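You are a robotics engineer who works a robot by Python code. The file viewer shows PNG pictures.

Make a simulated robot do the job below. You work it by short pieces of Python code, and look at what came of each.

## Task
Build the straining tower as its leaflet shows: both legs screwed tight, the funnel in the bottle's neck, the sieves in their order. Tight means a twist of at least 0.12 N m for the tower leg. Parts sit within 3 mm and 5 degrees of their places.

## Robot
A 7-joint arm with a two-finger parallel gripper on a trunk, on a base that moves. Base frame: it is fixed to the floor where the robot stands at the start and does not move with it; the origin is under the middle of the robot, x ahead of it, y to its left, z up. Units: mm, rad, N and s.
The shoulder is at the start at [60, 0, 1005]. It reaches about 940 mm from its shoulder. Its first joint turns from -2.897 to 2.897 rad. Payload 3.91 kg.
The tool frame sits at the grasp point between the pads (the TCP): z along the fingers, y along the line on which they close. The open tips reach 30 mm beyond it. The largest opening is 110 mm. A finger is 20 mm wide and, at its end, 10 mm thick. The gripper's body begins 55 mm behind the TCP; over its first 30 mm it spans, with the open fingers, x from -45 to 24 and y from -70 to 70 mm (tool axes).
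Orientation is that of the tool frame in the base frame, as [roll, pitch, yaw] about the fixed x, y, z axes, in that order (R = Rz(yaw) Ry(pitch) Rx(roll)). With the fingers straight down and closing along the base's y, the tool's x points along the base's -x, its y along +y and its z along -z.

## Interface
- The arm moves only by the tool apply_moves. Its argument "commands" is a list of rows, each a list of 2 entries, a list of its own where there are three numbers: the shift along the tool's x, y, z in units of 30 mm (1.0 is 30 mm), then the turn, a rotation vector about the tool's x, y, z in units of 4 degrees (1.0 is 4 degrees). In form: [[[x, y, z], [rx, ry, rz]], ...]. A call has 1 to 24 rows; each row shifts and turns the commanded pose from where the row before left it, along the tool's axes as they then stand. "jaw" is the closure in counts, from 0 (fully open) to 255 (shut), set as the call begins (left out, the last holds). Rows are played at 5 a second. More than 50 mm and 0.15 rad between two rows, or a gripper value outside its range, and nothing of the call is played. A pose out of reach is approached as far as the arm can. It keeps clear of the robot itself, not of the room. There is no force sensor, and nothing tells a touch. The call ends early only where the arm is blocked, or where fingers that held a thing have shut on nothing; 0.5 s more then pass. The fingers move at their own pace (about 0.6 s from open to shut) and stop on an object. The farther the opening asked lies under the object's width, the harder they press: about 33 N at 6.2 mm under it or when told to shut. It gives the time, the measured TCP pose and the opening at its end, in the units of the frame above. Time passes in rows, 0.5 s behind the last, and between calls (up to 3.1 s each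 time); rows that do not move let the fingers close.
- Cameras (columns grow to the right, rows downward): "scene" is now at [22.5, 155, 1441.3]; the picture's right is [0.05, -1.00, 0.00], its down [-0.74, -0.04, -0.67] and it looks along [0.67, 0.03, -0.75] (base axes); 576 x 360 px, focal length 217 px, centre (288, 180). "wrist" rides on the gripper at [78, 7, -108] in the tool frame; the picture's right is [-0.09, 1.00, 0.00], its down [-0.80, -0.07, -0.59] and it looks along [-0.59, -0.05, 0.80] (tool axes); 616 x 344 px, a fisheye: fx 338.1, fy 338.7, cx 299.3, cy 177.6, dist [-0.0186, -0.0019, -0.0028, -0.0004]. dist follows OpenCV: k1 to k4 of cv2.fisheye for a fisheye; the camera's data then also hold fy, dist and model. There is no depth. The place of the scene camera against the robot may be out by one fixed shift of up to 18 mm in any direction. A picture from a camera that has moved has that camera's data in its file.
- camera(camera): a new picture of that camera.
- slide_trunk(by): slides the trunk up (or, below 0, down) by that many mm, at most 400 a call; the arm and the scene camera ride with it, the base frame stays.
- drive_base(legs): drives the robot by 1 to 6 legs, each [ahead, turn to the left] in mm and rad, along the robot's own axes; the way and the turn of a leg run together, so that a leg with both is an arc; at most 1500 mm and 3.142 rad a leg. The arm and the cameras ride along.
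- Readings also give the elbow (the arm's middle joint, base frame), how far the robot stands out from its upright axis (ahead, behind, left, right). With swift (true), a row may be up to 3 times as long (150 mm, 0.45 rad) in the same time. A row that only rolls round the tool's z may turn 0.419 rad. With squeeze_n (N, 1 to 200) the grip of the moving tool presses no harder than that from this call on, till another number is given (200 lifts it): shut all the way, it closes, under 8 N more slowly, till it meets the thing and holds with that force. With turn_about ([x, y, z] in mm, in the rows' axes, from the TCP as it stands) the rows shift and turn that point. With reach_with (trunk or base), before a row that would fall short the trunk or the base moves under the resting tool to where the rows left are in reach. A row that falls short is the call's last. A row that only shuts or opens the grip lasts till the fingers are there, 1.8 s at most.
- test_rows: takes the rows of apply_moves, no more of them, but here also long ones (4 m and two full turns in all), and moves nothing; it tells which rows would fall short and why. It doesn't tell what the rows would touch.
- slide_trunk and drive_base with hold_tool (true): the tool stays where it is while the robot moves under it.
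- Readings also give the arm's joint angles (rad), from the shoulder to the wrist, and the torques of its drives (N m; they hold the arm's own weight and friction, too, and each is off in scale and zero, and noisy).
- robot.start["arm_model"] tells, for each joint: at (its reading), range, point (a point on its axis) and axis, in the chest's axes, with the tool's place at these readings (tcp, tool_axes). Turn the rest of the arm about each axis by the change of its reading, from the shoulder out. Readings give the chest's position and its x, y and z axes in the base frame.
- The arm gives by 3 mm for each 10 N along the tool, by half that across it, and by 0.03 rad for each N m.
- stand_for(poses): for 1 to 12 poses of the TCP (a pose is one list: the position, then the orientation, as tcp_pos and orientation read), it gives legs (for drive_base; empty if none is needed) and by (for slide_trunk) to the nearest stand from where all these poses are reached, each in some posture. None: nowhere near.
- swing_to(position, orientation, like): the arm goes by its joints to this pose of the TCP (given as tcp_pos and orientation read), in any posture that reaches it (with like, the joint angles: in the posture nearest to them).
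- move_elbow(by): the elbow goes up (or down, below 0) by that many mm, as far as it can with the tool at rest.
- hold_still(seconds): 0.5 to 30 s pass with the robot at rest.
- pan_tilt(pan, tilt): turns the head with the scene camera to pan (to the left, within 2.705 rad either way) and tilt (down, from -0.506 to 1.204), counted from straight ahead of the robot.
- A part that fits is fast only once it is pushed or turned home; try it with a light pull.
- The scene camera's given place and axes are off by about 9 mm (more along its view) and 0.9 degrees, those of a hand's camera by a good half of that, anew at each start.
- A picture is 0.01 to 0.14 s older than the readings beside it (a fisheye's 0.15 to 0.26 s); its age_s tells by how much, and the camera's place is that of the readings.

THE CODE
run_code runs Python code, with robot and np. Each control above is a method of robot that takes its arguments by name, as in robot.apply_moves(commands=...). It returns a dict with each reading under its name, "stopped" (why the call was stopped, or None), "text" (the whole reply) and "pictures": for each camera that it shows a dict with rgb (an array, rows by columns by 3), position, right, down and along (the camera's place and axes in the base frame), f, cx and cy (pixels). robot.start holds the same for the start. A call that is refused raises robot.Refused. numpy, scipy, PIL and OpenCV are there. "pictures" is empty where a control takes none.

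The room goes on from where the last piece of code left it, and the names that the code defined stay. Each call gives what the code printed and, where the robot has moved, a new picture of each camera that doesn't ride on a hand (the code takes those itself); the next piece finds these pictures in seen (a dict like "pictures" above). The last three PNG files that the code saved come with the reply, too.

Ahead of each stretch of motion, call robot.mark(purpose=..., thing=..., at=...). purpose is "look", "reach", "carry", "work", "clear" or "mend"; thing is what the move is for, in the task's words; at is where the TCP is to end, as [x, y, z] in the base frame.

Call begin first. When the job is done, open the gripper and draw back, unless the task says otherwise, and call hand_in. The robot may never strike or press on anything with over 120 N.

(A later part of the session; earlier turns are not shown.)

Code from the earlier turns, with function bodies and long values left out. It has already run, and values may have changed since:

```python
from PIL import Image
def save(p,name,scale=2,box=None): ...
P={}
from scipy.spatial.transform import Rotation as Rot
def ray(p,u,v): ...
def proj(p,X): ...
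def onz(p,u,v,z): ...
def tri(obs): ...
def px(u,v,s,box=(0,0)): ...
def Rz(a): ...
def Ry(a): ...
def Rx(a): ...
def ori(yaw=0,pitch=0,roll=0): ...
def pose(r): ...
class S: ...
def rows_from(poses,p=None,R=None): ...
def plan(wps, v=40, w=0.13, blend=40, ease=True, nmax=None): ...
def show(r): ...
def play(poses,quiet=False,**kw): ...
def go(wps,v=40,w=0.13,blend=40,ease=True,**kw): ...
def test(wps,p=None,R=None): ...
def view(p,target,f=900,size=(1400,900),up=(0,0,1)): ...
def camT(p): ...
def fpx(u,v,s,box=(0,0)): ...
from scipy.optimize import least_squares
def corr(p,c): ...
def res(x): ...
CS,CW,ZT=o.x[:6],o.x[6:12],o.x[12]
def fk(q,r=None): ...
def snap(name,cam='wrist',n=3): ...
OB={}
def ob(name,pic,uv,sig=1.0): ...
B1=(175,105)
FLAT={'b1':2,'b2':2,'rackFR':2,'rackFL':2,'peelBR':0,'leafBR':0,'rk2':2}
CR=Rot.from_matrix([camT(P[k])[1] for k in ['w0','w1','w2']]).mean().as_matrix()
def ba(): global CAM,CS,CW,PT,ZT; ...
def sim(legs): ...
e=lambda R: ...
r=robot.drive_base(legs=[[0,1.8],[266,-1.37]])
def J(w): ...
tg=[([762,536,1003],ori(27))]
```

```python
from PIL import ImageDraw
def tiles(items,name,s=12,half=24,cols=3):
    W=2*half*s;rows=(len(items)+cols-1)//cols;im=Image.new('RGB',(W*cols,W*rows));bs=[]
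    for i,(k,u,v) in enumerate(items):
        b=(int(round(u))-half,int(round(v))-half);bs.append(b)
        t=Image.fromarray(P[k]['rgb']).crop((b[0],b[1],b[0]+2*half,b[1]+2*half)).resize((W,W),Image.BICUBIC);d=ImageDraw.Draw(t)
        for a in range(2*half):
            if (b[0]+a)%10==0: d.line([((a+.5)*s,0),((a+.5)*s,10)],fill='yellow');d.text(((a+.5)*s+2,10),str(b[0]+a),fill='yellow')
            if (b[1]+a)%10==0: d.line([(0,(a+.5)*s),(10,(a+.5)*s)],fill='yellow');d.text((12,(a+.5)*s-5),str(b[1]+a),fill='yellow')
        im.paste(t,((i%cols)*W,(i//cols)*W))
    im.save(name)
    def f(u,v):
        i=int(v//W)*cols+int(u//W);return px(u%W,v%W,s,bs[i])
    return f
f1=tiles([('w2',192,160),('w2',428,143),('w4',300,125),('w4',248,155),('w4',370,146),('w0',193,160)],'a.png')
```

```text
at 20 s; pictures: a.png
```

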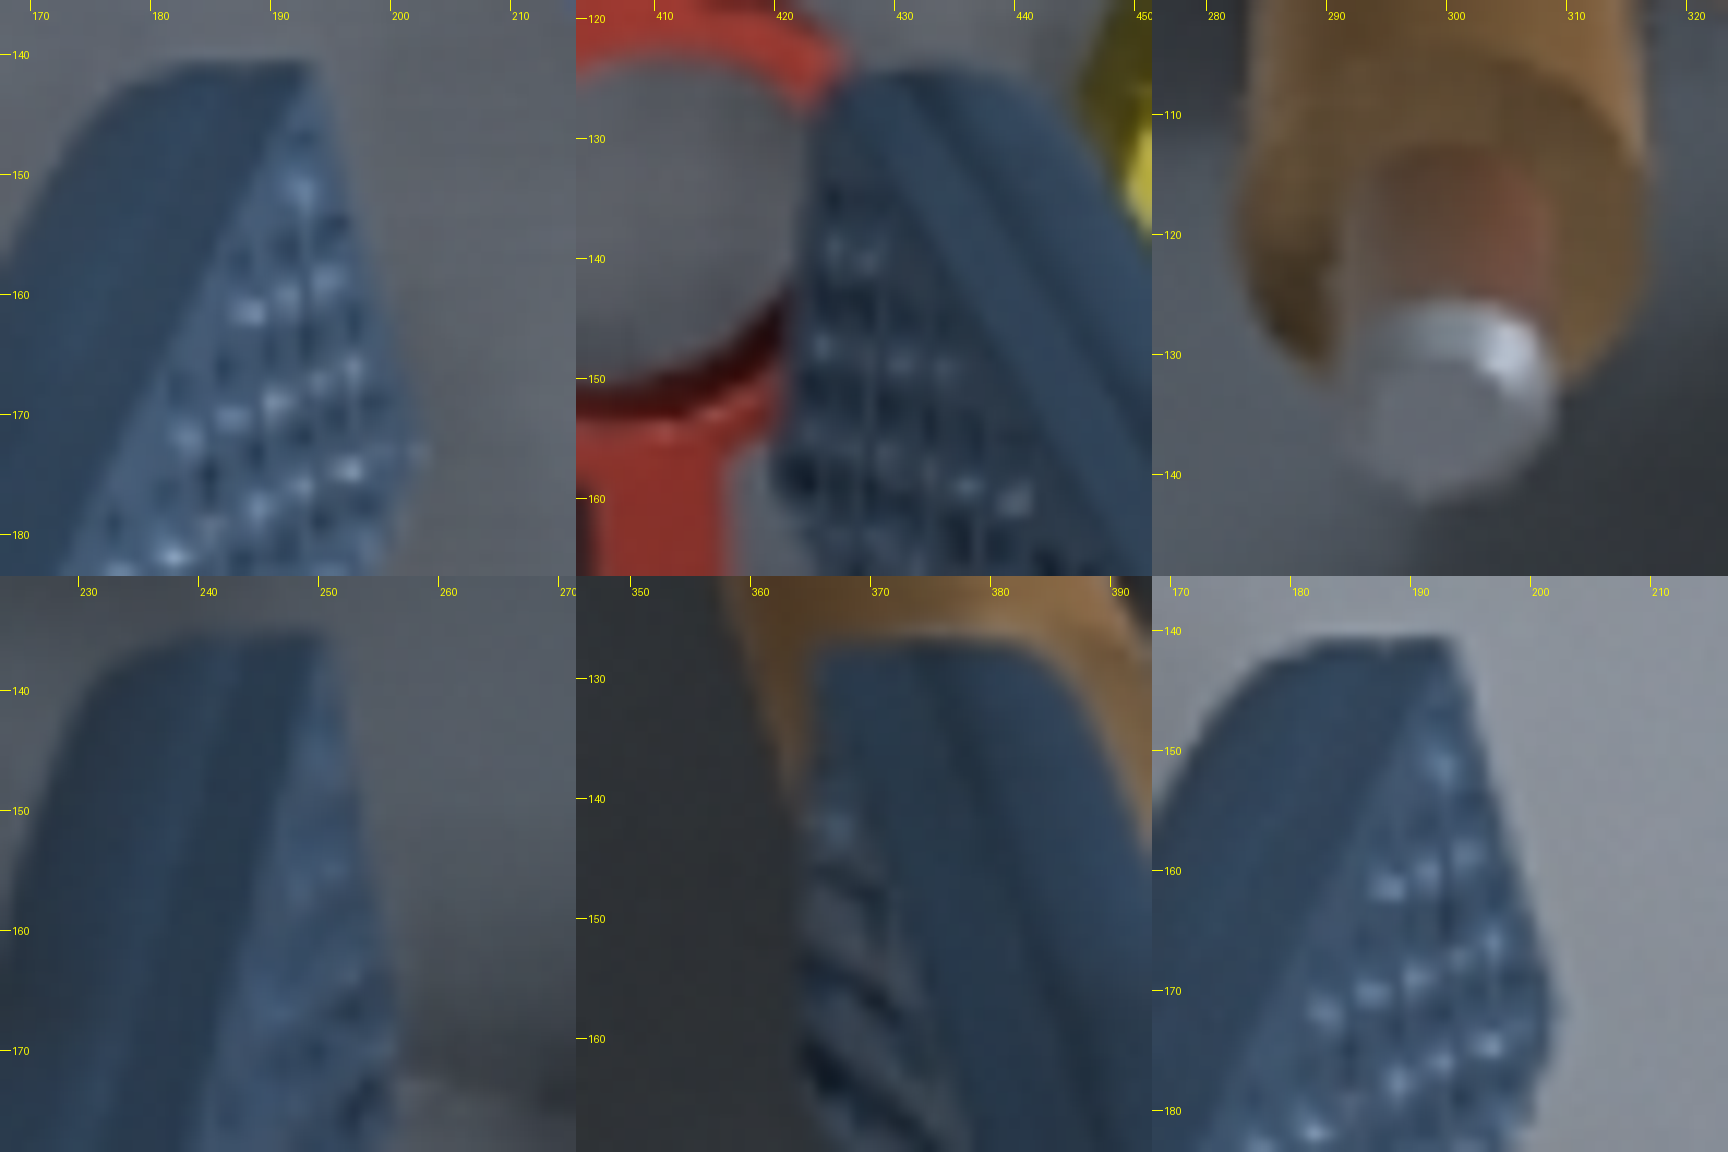

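```python
def fk2(r):
    x,y,h=r['robot x, y, heading'];p,A=fk(r['joint angles']);C=np.array(r['chest axes']).T
    return C@p+[x,y,1165-r['trunk travel left (down, up)'][1]],C@A
CT=np.array([77.7,6.8,-108.2])
def cmp(k):
    p=P[k];C=np.stack([p['right'],p['down'],p['along']],1);Rt=C@CR.T;t=p['position']-Rt@CT;f,A=fk2(p['rd'])
    rv=lambda X:np.degrees(Rot.from_matrix(X@Rt.T).as_rotvec()).round(2)
    print(k,'cam->tcp',t.round(1),'read',(p['tcp'][0]-t).round(1),'fk',(f-t).round(1),'cmd',(p['cmd'][0]-t).round(1) if 'cmd' in p else '', 'rot read',rv(p['tcp'][1]),'fk',rv(A),'cmd',rv(p['cmd'][1]) if 'cmd' in p else '')
for k in ['w0','w1','w2','w3','w4']: cmp(k)
FING=[(1,-55,(193.7,140.4)),(-1,-55,(202.7,171.8)),(1,55,(423.8,125.0)),(-1,55,(419.5,156.8)),(1,-26.1,(250.8,135.3)),(-1,-26.1,(256.7,167)),(1,26.1,(365.3,127.3)),(-1,26.1,(364,159))]
TC0=dict(P['w0']);TC0['position']=CT;TC0['right'],TC0['down'],TC0['along']=CR.T
def fres(cw,g):
    c=corr(TC0,cw);X=[[a*g[0],y+np.sign(y)*g[1],g[2]] for a,y,_ in FING]
    return np.r_[((proj(c,X)-[f[2] for f in FING])/.6).ravel(),(g-[9.5,0,30])/[1.5,.3,.8]]
o=least_squares(lambda x:np.r_[fres(x[:6],x[6:]),x[:6]/[3,3,4,.35,.35,.35]],np.r_[np.zeros(6),9,0,30]);print(o.x,o.fun)
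```

```text
w0 cam->tcp [ 320.5  260.9 1040.6] read [-2.1  0.4 -1.1] fk [-0.9 -0.2  0.7] cmd  rot read [ 0.07  0.04 -0.03] fk [ 0.08 -0.03 -0.04] cmd 
w1 cam->tcp [ 601.5  160.2 1031.7] read [-0.6  0.   0.3] fk [-0.8  0.3  0.1] cmd [-1.5 -0.2 -1.7] rot read [-0.04 -0.08 -0.04] fk [ 0.1  -0.03  0.05] cmd [-0.18  0.03 -0.24]
w2 cam->tcp [ 491.2   60.8 1091.8] read [ 0.4  0.1 -0.5] fk [-0.2 -1.2  0.4] cmd [-1.2 -0.8 -1.8] rot read [-0.01  0.03  0.02] fk [ 0.04 -0.    0.  ] cmd [ 0.03  0.14 -0.18]
w3 cam->tcp [ 533.4  479.1 1091.9] read [-1.8 -2.4 -0.1] fk [ 1.  -2.1 -0.5] cmd [-1.8 -2.4 -0.1] rot read [ 0.1  -0.16 -0.08] fk [0.02 0.02 0.05] cmd [ 0.1  -0.16 -0.08]
w4 cam->tcp [ 762.7  536.8 1001.8] read [-1.3  0.3  0.1] fk [ 1.9 -1.1  0.2] cmd [-0.7 -0.8  1.2] rot read [ 0.07 -0.   -0.01] fk [0.04 0.07 0.1 ] cmd [-0.04 -0.12  0.32]
[-4.203 -4.715 -2.289  0.136 -0.109 -0.253  9.046  0.34  29.875] [-0.289  0.639 -0.717 -1.011 -0.264 -0.724  0.525 -0.57   0.705 -0.029  0.697  0.171 -0.913 -0.068  0.138  1.42  -0.303  1.134 -0.157 -1.401 -1.572 -0.572
  0.388 -0.31  -0.723]
at 20 s; pictures: none, as the robot has not moved
```

```python
for n,q in dict(funnel=(624,207),rackFR=(571,15),rackFL=(1159,141),peelBR=(1280,148)).items(): ob(n,'w4',px(*q,3))
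ob('leg2','w4',(299.5,135.6),1.)
for k in ['w1','w2']: ob('leg2',k,OB['leg2'][k][0],1.5)
ob('disc','w4',px(1739,221,3));ob('disc','w3',px(1484,523,3))
GF=np.array([9,0,30.])
def ba(showpts=None):
    global CAM,PT,CS,CW,ZT,GF,TC
    ns=[n for n in OB if len(OB[n])>1];pics=sorted({k for n in ns for k in OB[n]})
    X0=np.array([tri([(corr(P[k],CS if k[0]=='s' else CW),*uv) for k,(uv,s) in OB[n].items()])[0] for n in ns]);m=len(pics);b=16
    def cams(x): return {k:corr(corr(P[k],x[b+6*i:b+6+6*i]),x[:6] if k[0]=='s' else x[6:12]) for i,k in enumerate(pics)}
    idx={k:[i for i,n in enumerate(ns) if k in OB[n]] for k in pics}
    sg=np.array([[5,5,5,.1,.1,.1] if k[0]=='s' else [.6,.6,.6,.07,.07,.07] for k in pics])
    def res(x):
        X=x[b+6*m:].reshape(-1,3);C=cams(x)
        r=[x[:6]/[12,12,14,.6,.6,.6],x[6:12]/[3,3,4,.35,.35,.35],(x[b:b+6*m].reshape(-1,6)/sg).ravel(),fres(x[6:12],x[13:16])]
        for k in pics: r.append(((proj(C[k],X[idx[k]])-[OB[ns[i]][k][0] for i in idx[k]])/np.array([OB[ns[i]][k][1] for i in idx[k]])[:,None]).ravel())
        r.append([(X[ns.index(n),2]-x[12]-h)/2 for n,h in FLAT.items() if n in ns])
        return np.concatenate(r)
    o=least_squares(res,np.r_[CS,CW,ZT,GF,np.zeros(6*m),X0.ravel()],loss='soft_l1',f_scale=2);x=o.x
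    sd=np.sqrt(np.diag(np.linalg.inv(o.jac.T@o.jac)))
    CS,CW,ZT,GF=x[:6],x[6:12],x[12],x[13:16];CAM=cams(x);PT=dict(zip(ns,x[b+6*m:].reshape(-1,3)));TC=corr(TC0,CW)
    print('cost',o.cost,'CS',CS,'CW',CW,'+-',sd[6:12],'ZT',ZT,sd[12],GF)
    for i,n in enumerate(ns):
        if showpts is None or n in showpts: print(n,PT[n].round(1),sd[b+6*m+3*i:][:3].round(1),{k:round(float(np.linalg.norm(proj(CAM[k],PT[n])[0]-uv)),1) for k,(uv,s) in OB[n].items()})
ba()
def cam(k): return CAM[k] if k in CAM else corr(P[k],CS if k[0]=='s' else CW)
def circ(c,r,n=72,R=np.eye(3)):
    a=np.linspace(0,2*np.pi,n+1);return np.array(c,float)+np.stack([r*np.cos(a),r*np.sin(a),0*a],1)@R.T
def over(c,curves,name,box=None,s=6,gain=1):
    box=box or (0,0,c['rgb'].shape[1],c['rgb'].shape[0])
    im=Image.fromarray(np.clip(c['rgb']*float(gain),0,255).astype(np.uint8)).crop(box);im=im.resize((int(im.width*s),int(im.height*s)),Image.BICUBIC);d=ImageDraw.Draw(im)
    for i,X in enumerate(curves):
        uv=(proj(c,X)+.5-box[:2])*s;col=['yellow','cyan','magenta','lime'][i%4]
        for u,v in uv: d.ellipse([u-1,v-1,u+1,v+1],fill=col)
    im.save(name)
L=PT['leg2']
over(cam('w4'),[circ(L,3),circ(L-[0,0,16],10),circ([L[0],L[1],ZT+6],10),circ(PT['funnel'],28)],'a.png',(160,0,420,160),7)
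```

```text
cost 32.28045631770343 CS [ 4.939 16.088 20.183 -0.681  0.438  0.208] CW [-4.311 -5.158 -4.206 -0.194 -0.077 -0.311] +- [0.461 0.767 1.009 0.203 0.149 0.095] ZT 778.4074314933544 1.946431223262393 [ 9.157  0.653 29.253]
studL [466.1 331.3 797.7] [2.  1.6 3.4] {'s1': 0.7, 'w0': 0.4, 'w2': 0.3, 's3': 0.2}
studR [466.  194.6 798.3] [1.8 1.2 3.1] {'s1': 0.5, 'w0': 0.2, 'w2': 0.1}
plFarL [506.7 352.8 790.4] [2.3 1.9 3.5] {'s1': 0.3, 'w0': 0.3, 'w2': 0.2}
plFarR [506.1 172.8 792.6] [2.  1.2 3.3] {'s1': 0.5, 'w0': 0.2, 'w2': 0.2}
b1 [339.2 735.  780.7] [2.  3.8 2.7] {'s1': 0.3, 'w0': 0.5, 's3': 0.2}
b2 [353.6 612.5 780.1] [1.9 3.  2.7] {'s1': 0.6, 'w0': 0.6, 's3': 0.8}
b3 [451.6 624.9 783.2] [ 6.9  9.6 10.9] {'s1': 0.2, 'w0': 0.2, 's3': 0.5}
green [596.2  69.4 796.2] [2.1 1.4 2.8] {'s1': 0.7, 'w0': 0.3, 'w2': 0.6, 'w3': 0.5}
orange [512.8 -58.1 796.2] [2.5 2.2 4.6] {'s1': 0.6, 'w0': 2.0, 'w2': 1.0}
tr1 [ 471.5 -155.8  778.5] [2.2 2.9 4.3] {'s1': 0.6, 'w0': 0.3, 'w2': 0.7}
tr2 [ 605.5 -140.4  783.9] [3.5 3.2 5.2] {'s1': 0.2, 'w0': 0.2, 'w2': 0.2}
leg1 [763.  587.5 941.9] [3.4 4.1 2.4] {'s1': 0.1, 'w1': 0.3, 'w2': 0.6, 's3': 0.3}
leg2 [775.4 537.4 939.1] [1.5 1.  2.4] {'s1': 0.5, 'w1': 1.0, 'w2': 0.6, 's3': 0.5, 'w4': 0.3}
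funnel [783.8 464.2 868.4] [1.4 1.1 1.9] {'s1': 0.6, 'w1': 1.5, 'w2': 0.9, 'w3': 0.2, 'w4': 1.3}
rackFR [757.  415.2 780.2] [1.5 1.2 1.8] {'s1': 0.5, 'w1': 0.4, 'w2': 0.8, 'w3': 1.0, 'w4': 1.1}
rackFL [728.  612.  780.2] [1.5 1.4 2.1] {'s1': 0.5, 'w1': 0.5, 'w2': 0.2, 'w3': 1.5, 'w4': 0.7}
leafTL [ 900.5  360.4 1044.8] [6.7 3.3 2.1] {'s1': 0.5, 'w1': 0.4}
bottle [732.1   2.2 891. ] [4.2 2.  3. ] {'s1': 0.4, 'w1': 0.5, 'w2': 0.5}
peelTR [ 849.2  663.4 1044.6] [4.9 4.9 2.4] {'s1': 0.4, 'w1': 0.4}
peelBR [711.4 653.5 779. ] [1.5 1.6 2.1] {'s1': 0.9, 'w1': 0.2, 'w3': 0.7, 'w4': 0.8}
blue [611.7 -44.4 796.4] [5.9 3.1 9.8] {'w2': 0.0, 's1': 0.0}
leafBR [797.5 -70.  778.3] [4.  2.3 2.8] {'w2': 0.2, 's1': 0.3}
yel [650.  321.3 811.6] [2.  1.4 2.6] {'w2': 0.1, 's1': 0.2, 'w3': 0.1}
brN [589.4 191.4 786.1] [1.9 1.4 2.7] {'w2': 0.3, 's1': 0.1, 'w3': 0.3}
brF [723.7 212.7 787.5] [2.6 1.6 3. ] {'w2': 0.1, 's1': 0.2, 'w3': 0.2}
knob [704.9 106.3 799.3] [2.8 1.6 3.2] {'w2': 0.9, 's1': 0.3, 'w3': 1.1}
rk1 [676.6 465.3 783.5] [2.5 1.7 3.5] {'w2': 0.4, 's1': 0.7, 'w3': 0.3}
rk2 [577.8 455.9 780.3] [1.7 1.4 2.3] {'w2': 0.8, 's1': 0.5, 'w3': 0.6}
pknob [456.2 476.4 960.9] [10.4  8.4 10.2] {'s1': 0.3, 'w0': 0.6, 's3': 0.5}
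rod [642.6 523.3 960. ] [5.  2.4 6. ] {'w3': 0.0, 's1': 0.1, 's3': 0.2}
plid [455.2 477.5 940.9] [12.5  8.2 14.6] {'s1': 0.2, 's3': 0.1}
disc [622.3 853.6 792.7] [1.7 4.4 4.4] {'w4': 0.0, 'w3': 0.0}
at 20 s; pictures: a.png
```

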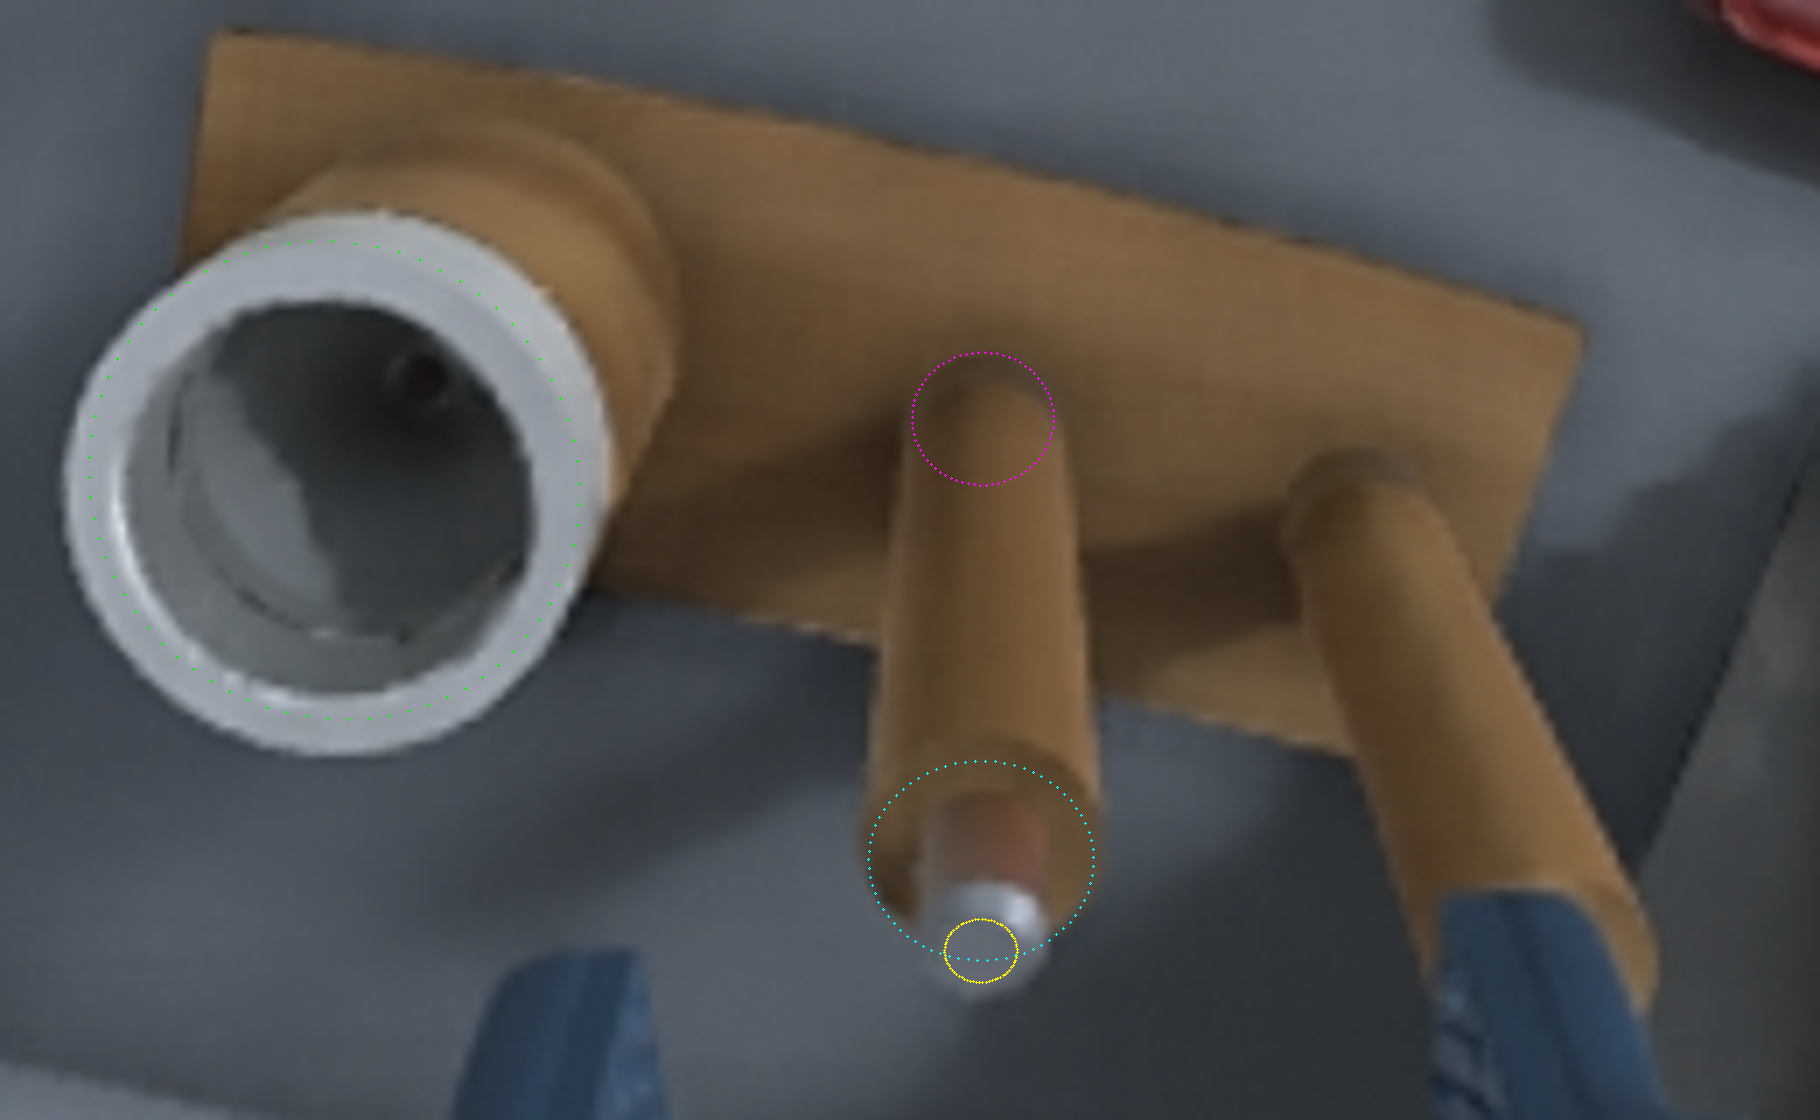

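```python
go([([774.3,536.5,975],ori(27.3)),([774.3,536.5,907],ori(27.3))],v=28,blend=15)
snap('w5');cmp('w5')
L=np.array([774.7,537.1,939])
over(cam('w5'),[circ(L,3.3),circ(L-[0,0,20],11),circ([L[0],L[1],ZT+6],11)],'a.png',(160,20,460,280),5)
```

```text
t 21.0 tcp [773.6 537.2 906.3] err [-0.7  0.7 -0.7] roterr [ 0.08   0.17  -0.051] w 52.3 stop None
  q [0.096, 0.979, 0.267, 0.939, -0.229, 1.251, 0.079] tq [0.14, -24.34, 1.62, -7.08, 0.0, -0.04, 0.06] elbow [476.5, 365.0, 1188.5] chest [107.6, 221.6, 1004.3]
w5 cam->tcp [775.  538.2 906.1] read [-1.4 -1.   0.2] fk [ 1.7 -1.8 -0.2] cmd [-0.7 -1.7  0.9] rot read [-0.01  0.    0.1 ] fk [0.03 0.06 0.06] cmd [-0.09 -0.17  0.15]
at 21 s; pictures: scene, a.png
```

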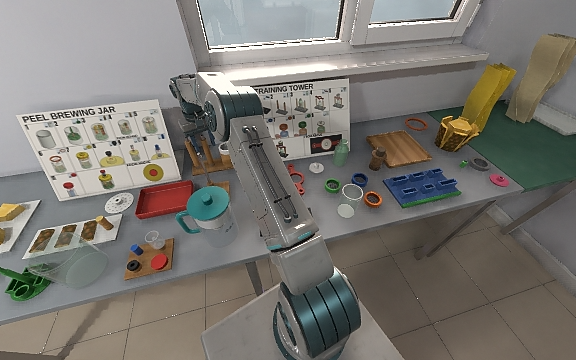

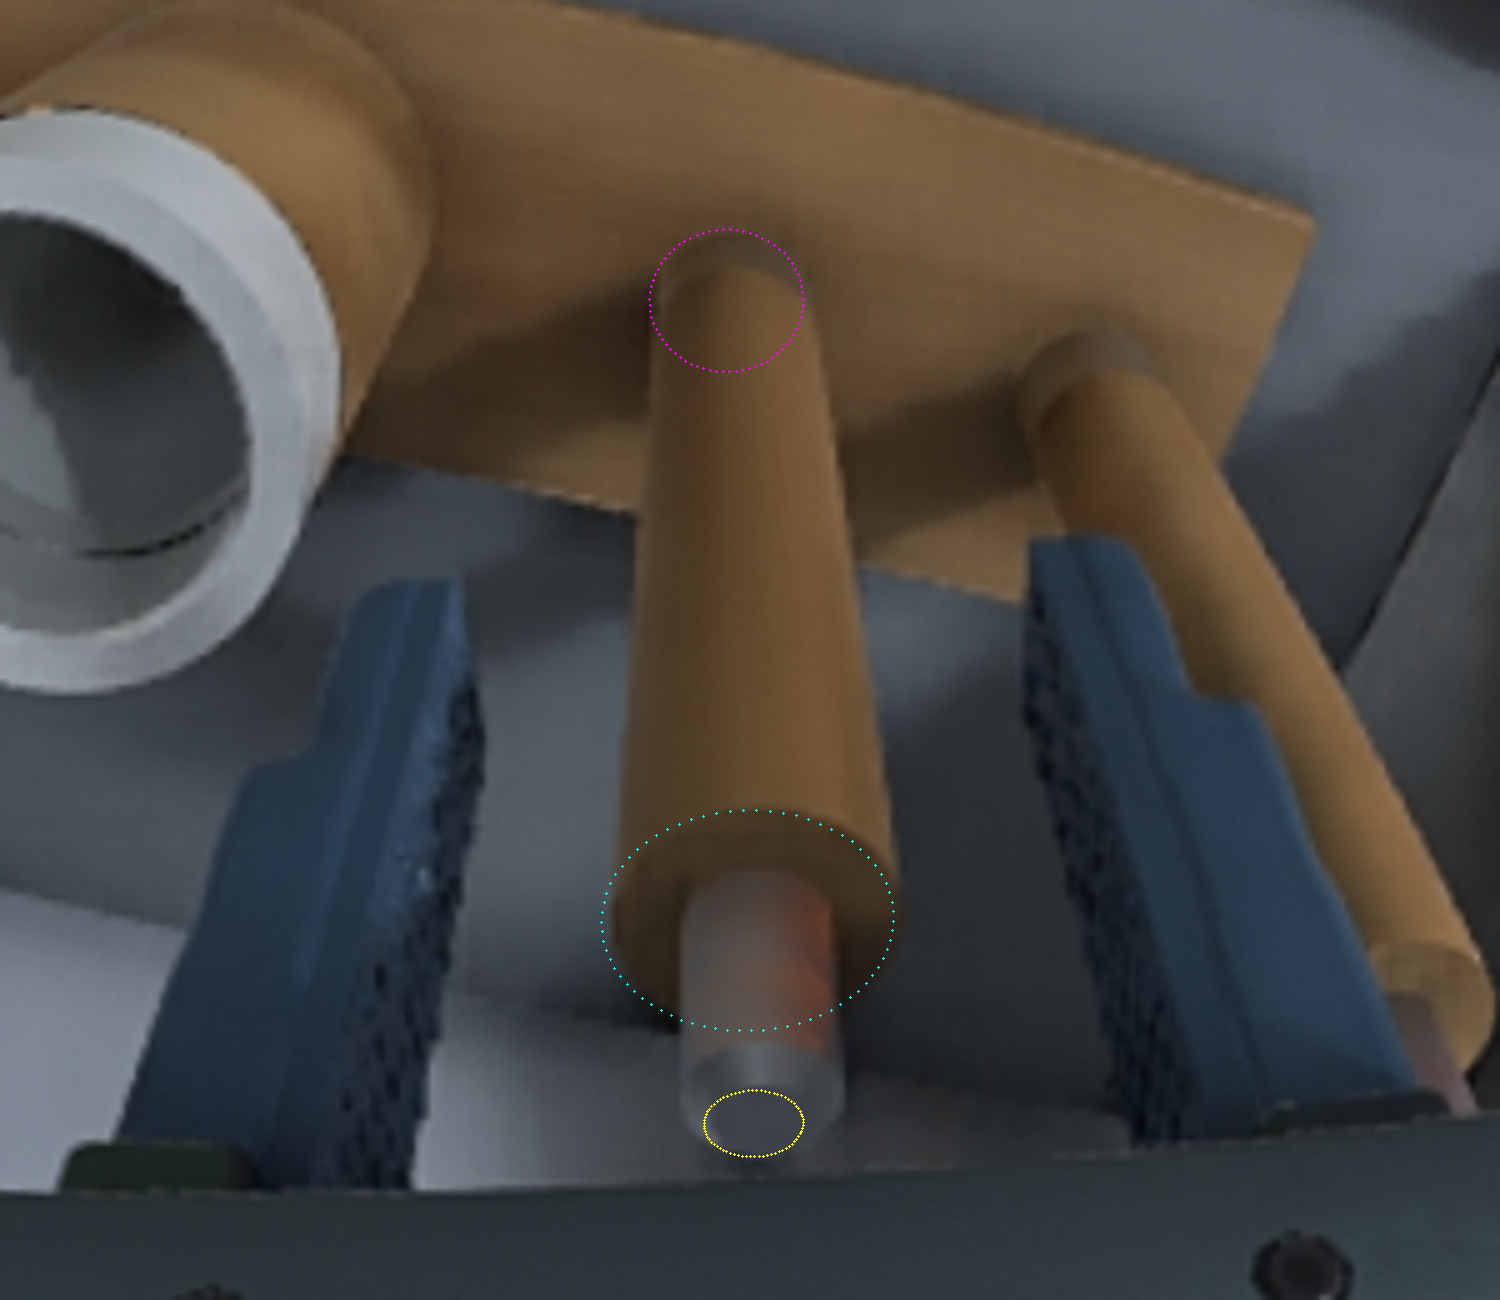

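```python
def grip(jaw,n=1,**kw): return play([(S.p,S.R)]*n,jaw=jaw,**kw)
grip(255,squeeze_n=30)
snap('w6')
robot.mark(purpose='carry',thing='tower leg',at=[466,195,930])
go([(S.p+[0,0,60],S.R)],v=18)
snap('w7')
over(cam('w6'),[],'a.png',(160,20,460,280),4);over(cam('w7'),[],'b.png',(160,0,460,260),4)
```

```text
t 21.8 tcp [773.3 537.4 906.2] err [-1.   0.9 -0.8] roterr [ 0.029  0.144 -0.051] w 21.0 stop None
  q [0.096, 0.977, 0.267, 0.942, -0.23, 1.248, 0.079] tq [-0.26, -24.56, 1.46, -7.31, 0.02, 0.1, 0.04] elbow [477.4, 364.0, 1187.0] chest [107.7, 221.6, 1004.3]
t 23.2 tcp [773.5 536.7 966.1] err [-0.8  0.2 -0.9] roterr [ 0.029  0.144 -0.051] w 21.0 stop None
  q [0.087, 0.937, 0.269, 0.845, -0.216, 1.384, 0.065] tq [-0.03, -24.47, 1.36, -8.11, 0.01, 0.06, 0.04] elbow [466.7, 362.9, 1201.7] chest [107.8, 221.7, 1004.3]
at 23 s; pictures: scene, a.png, b.png
```

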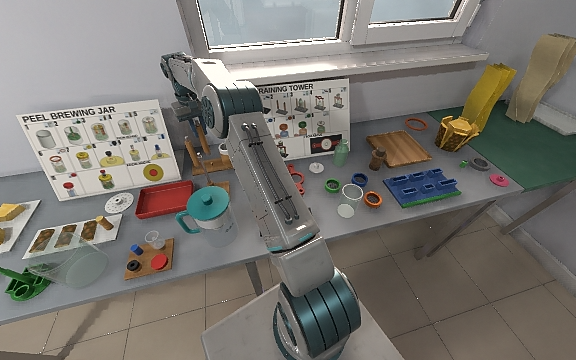

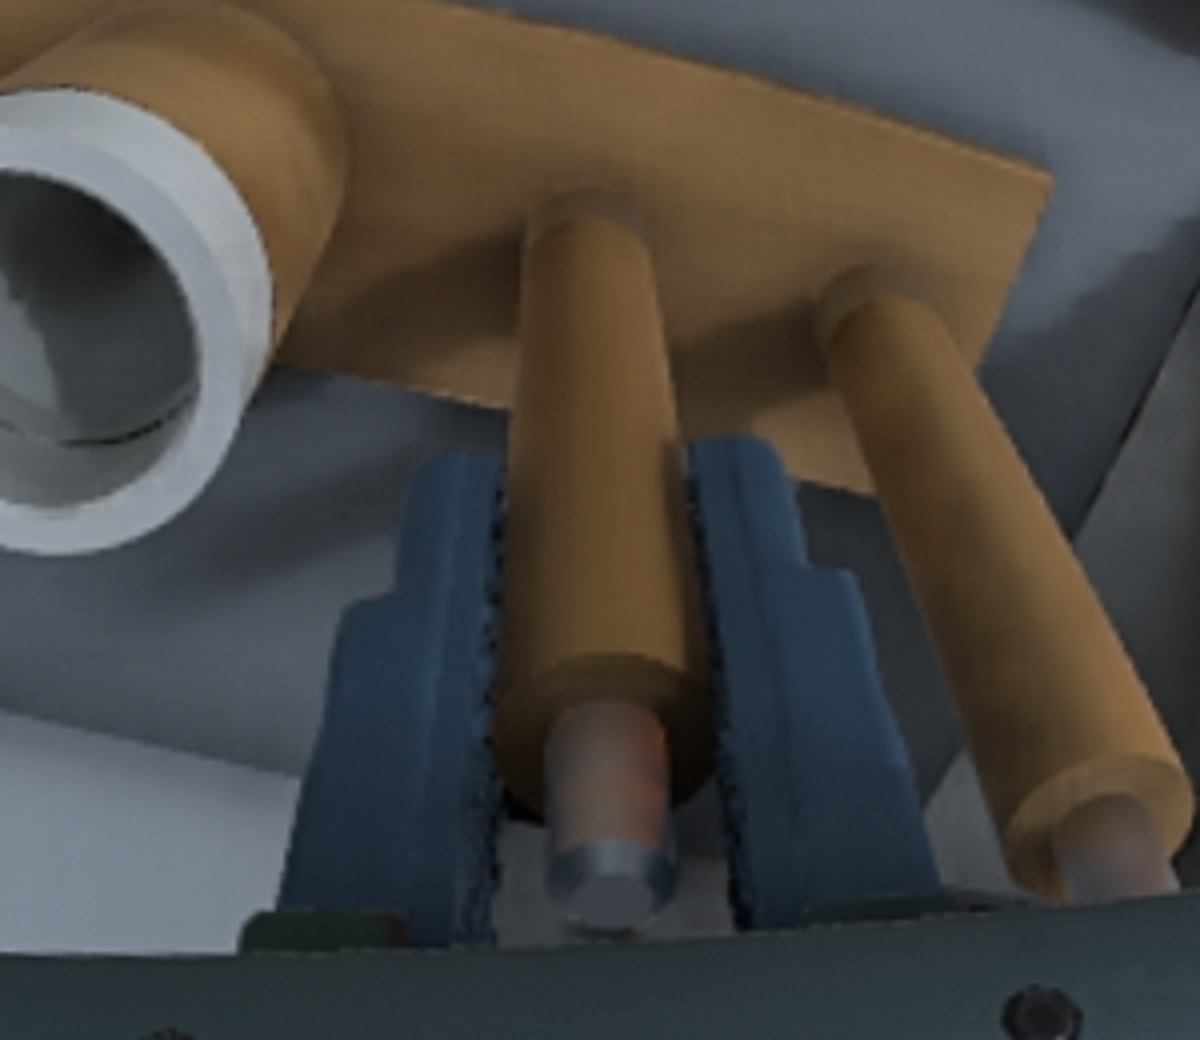

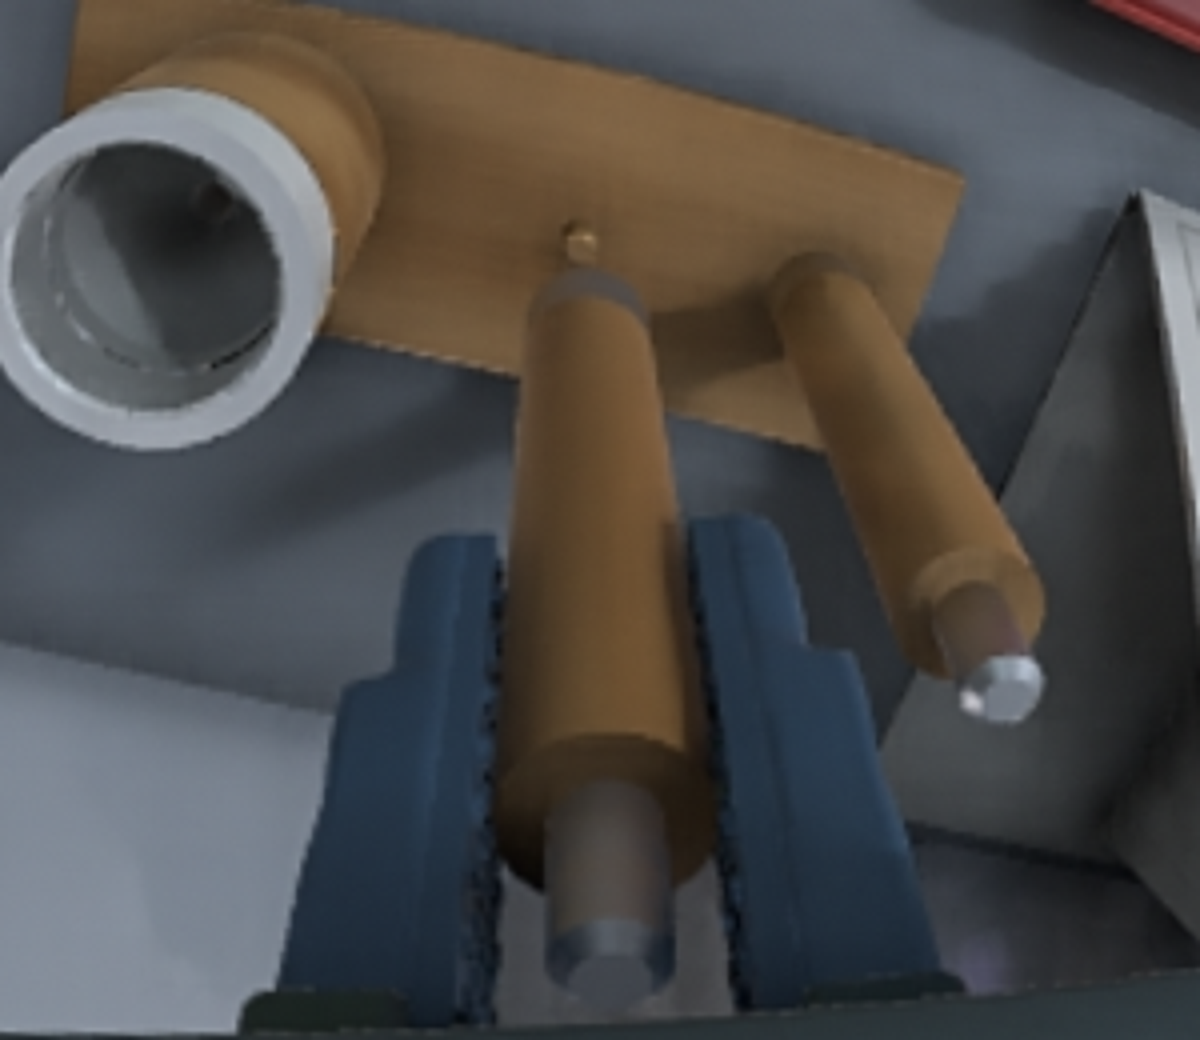

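```python
tg=[([745,508,1003],ori(40)),([466,195,975],ori(147))]
test(tg)
go(tg,w=0.14)
snap('w8');cmp('w8');save(P['w8'],'a.png',3)
```

```text
every row is in reach
STOPPED t: 25.0
tcp_pos: [667.3, 420.6, 993.8]
orientation: [3.136, 0.0, -1.924]
width: 0.0
joint angles: [0.438, 0.51, 0.487, 1.578, -0.251, 1.124, -0.686]
joint torques: [-0.51, -16.83, 1.7, -7.59, -0.08, 0.08, 0.1]
elbow: [378.4, 263.9, 1321.9]
joints allow a turn about the tool's z of: [4.712, -2.967]
trunk travel left (down, up): [-450.0, 160.0]
robot x, y, heading: [111.7, 220.0, 0.423]
stands out: [648.0, 252.0, 258.0, 258.0]
chest position: [107.9, 221.7, 1004.2]
chest axes: [[0.9112, 0.412, -0.0003], [-0.412, 0.9112, 0.0], [0.0002, 0.0001, 1.0]]
head pan, tilt: [-0.548, 0.82]
stopped in row 7: the held thing left the tool; the commanded pose is now the measured one
t 25.0 tcp [667.3 420.6 993.8] err [201.3 225.6  18.8] roterr [ -0.109   0.328 -77.237] w 0.0 stop stopped in row 7: the held thing left the tool; the commanded pose is now the measured one
  q [0.438, 0.51, 0.487, 1.578, -0.251, 1.124, -0.686] tq [-0.51, -16.83, 1.7, -7.59, -0.08, 0.08, 0.1] elbow [378.4, 263.9, 1321.9] chest [107.9, 221.7, 1004.2]
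w8 cam->tcp [666.4 421.5 996. ] read [ 0.9 -0.9 -2.2] fk [ 2.8 -1.8 -1.1] cmd [-200.4 -226.5  -21. ] rot read [-0.05 -0.16  0.07] fk [-0.07  0.02  0.06] cmd [ 0.18 -0.5  77.3 ]
at 25 s; pictures: scene, a.png
```

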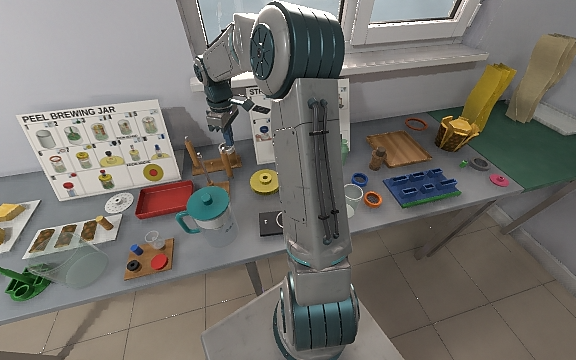

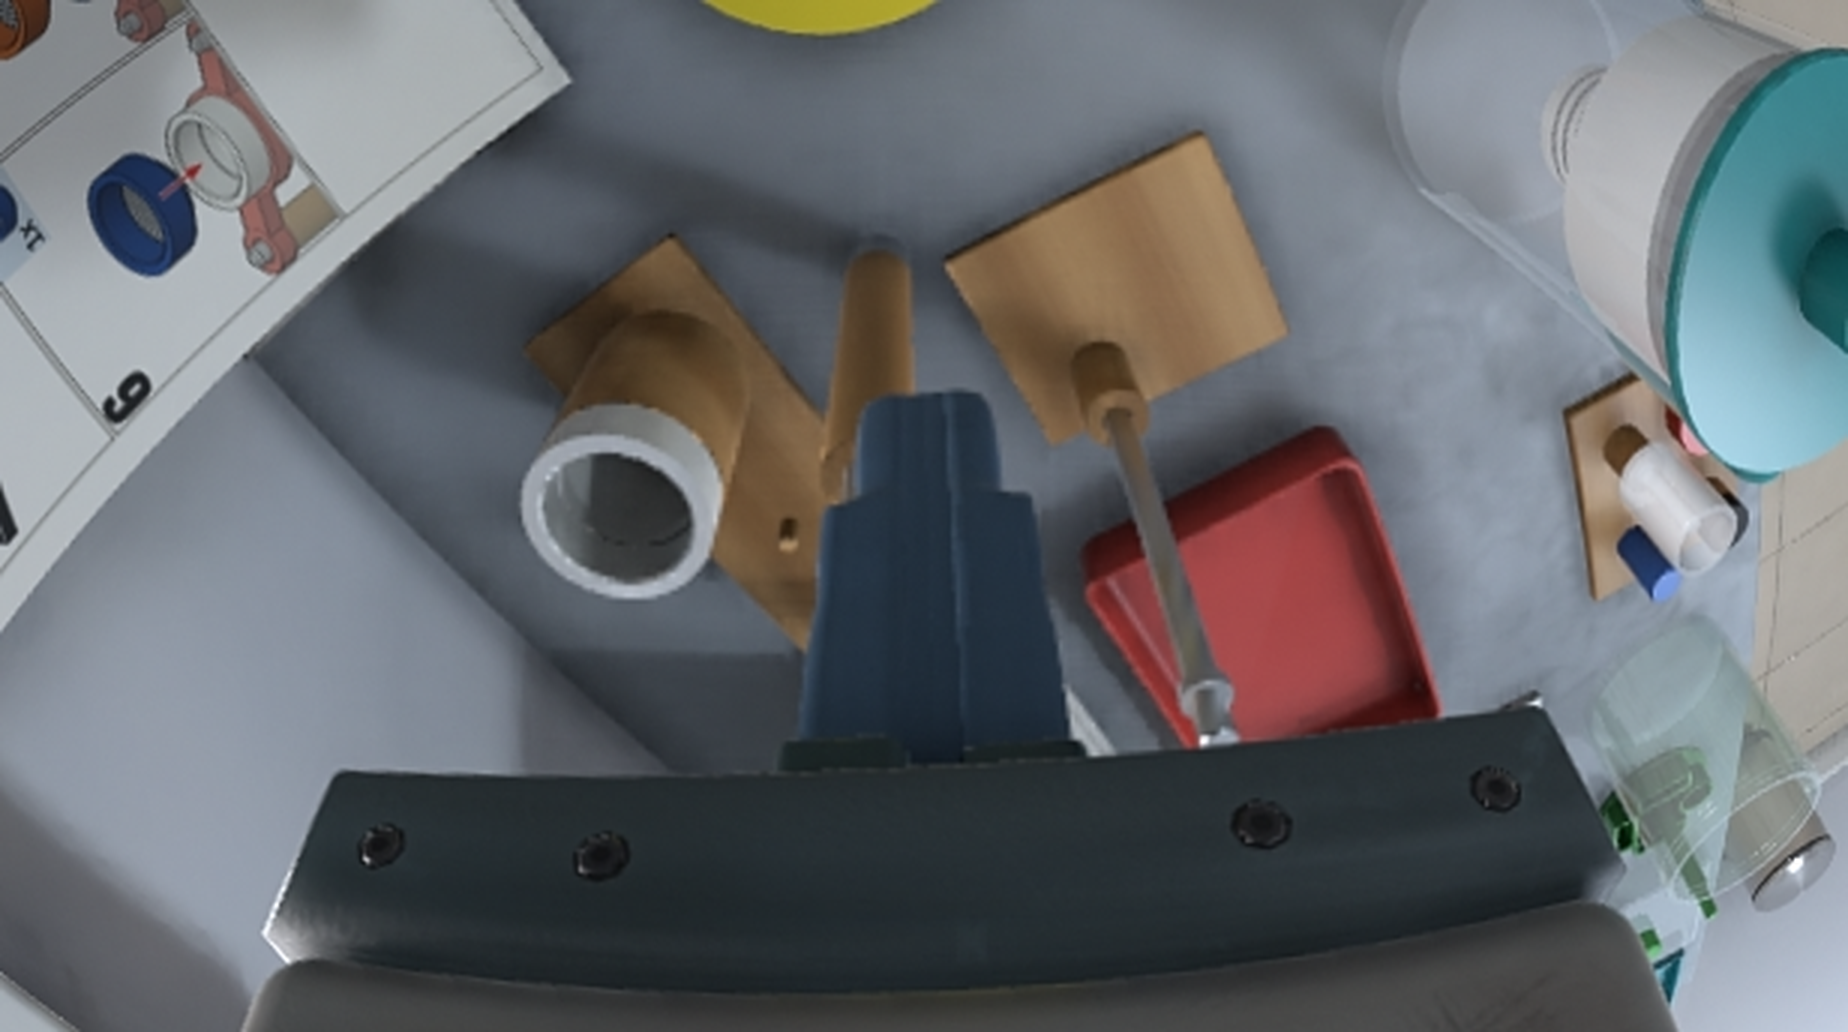

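```python
def camtcp(k):
    p=P[k];C=np.stack([p['right'],p['down'],p['along']],1);Rt=C@CR.T;return p['position']-Rt@CT,Rt
def play(poses,quiet=False,**kw):
    for i in range(0,len(poses),24):
        ch=poses[i:i+24]
        r=robot.apply_moves(commands=rows_from(ch),**kw)
        S.p,S.R=ch[-1];S.last=r;S.log.append((S.p,S.R,{k:v for k,v in r.items() if k!='pictures'}))
        if r['stopped']:
            print('STOPPED',r['text']);S.p,S.R=pose(r);raise RuntimeError('stopped')
    if not quiet: show(r)
    return r
S.p=(camtcp('w8')[0]+pose(S.last)[0])/2;S.R=Rot.from_matrix([camtcp('w8')[1],pose(S.last)[1]]).mean().as_matrix()
snap('w9');snap('s9','scene')
print(np.abs(P['w9']['rgb'].astype(int)-P['w8']['rgb']).max(),np.abs(P['w9']['rgb'].astype(int)-P['w8']['rgb']).mean())
c=cam('w9');b=onz(c,*px(879,265,3),ZT);print(b)
over(c,[circ(b,11),circ(b+[0,0,135],11),circ(b+[0,0,155],4),circ(PT['funnel'],32),[PT['rackFR'],PT['rk1'],PT['rk2'],[774.4,537.7,784]]],'a.png',(160,30,420,220),6)
save(P['s9'],'b.png',12,(170,110,290,200))
```

```text
9 3.6262552854122623
[694.388 456.052 778.407]
at 25 s; pictures: a.png, b.png
```

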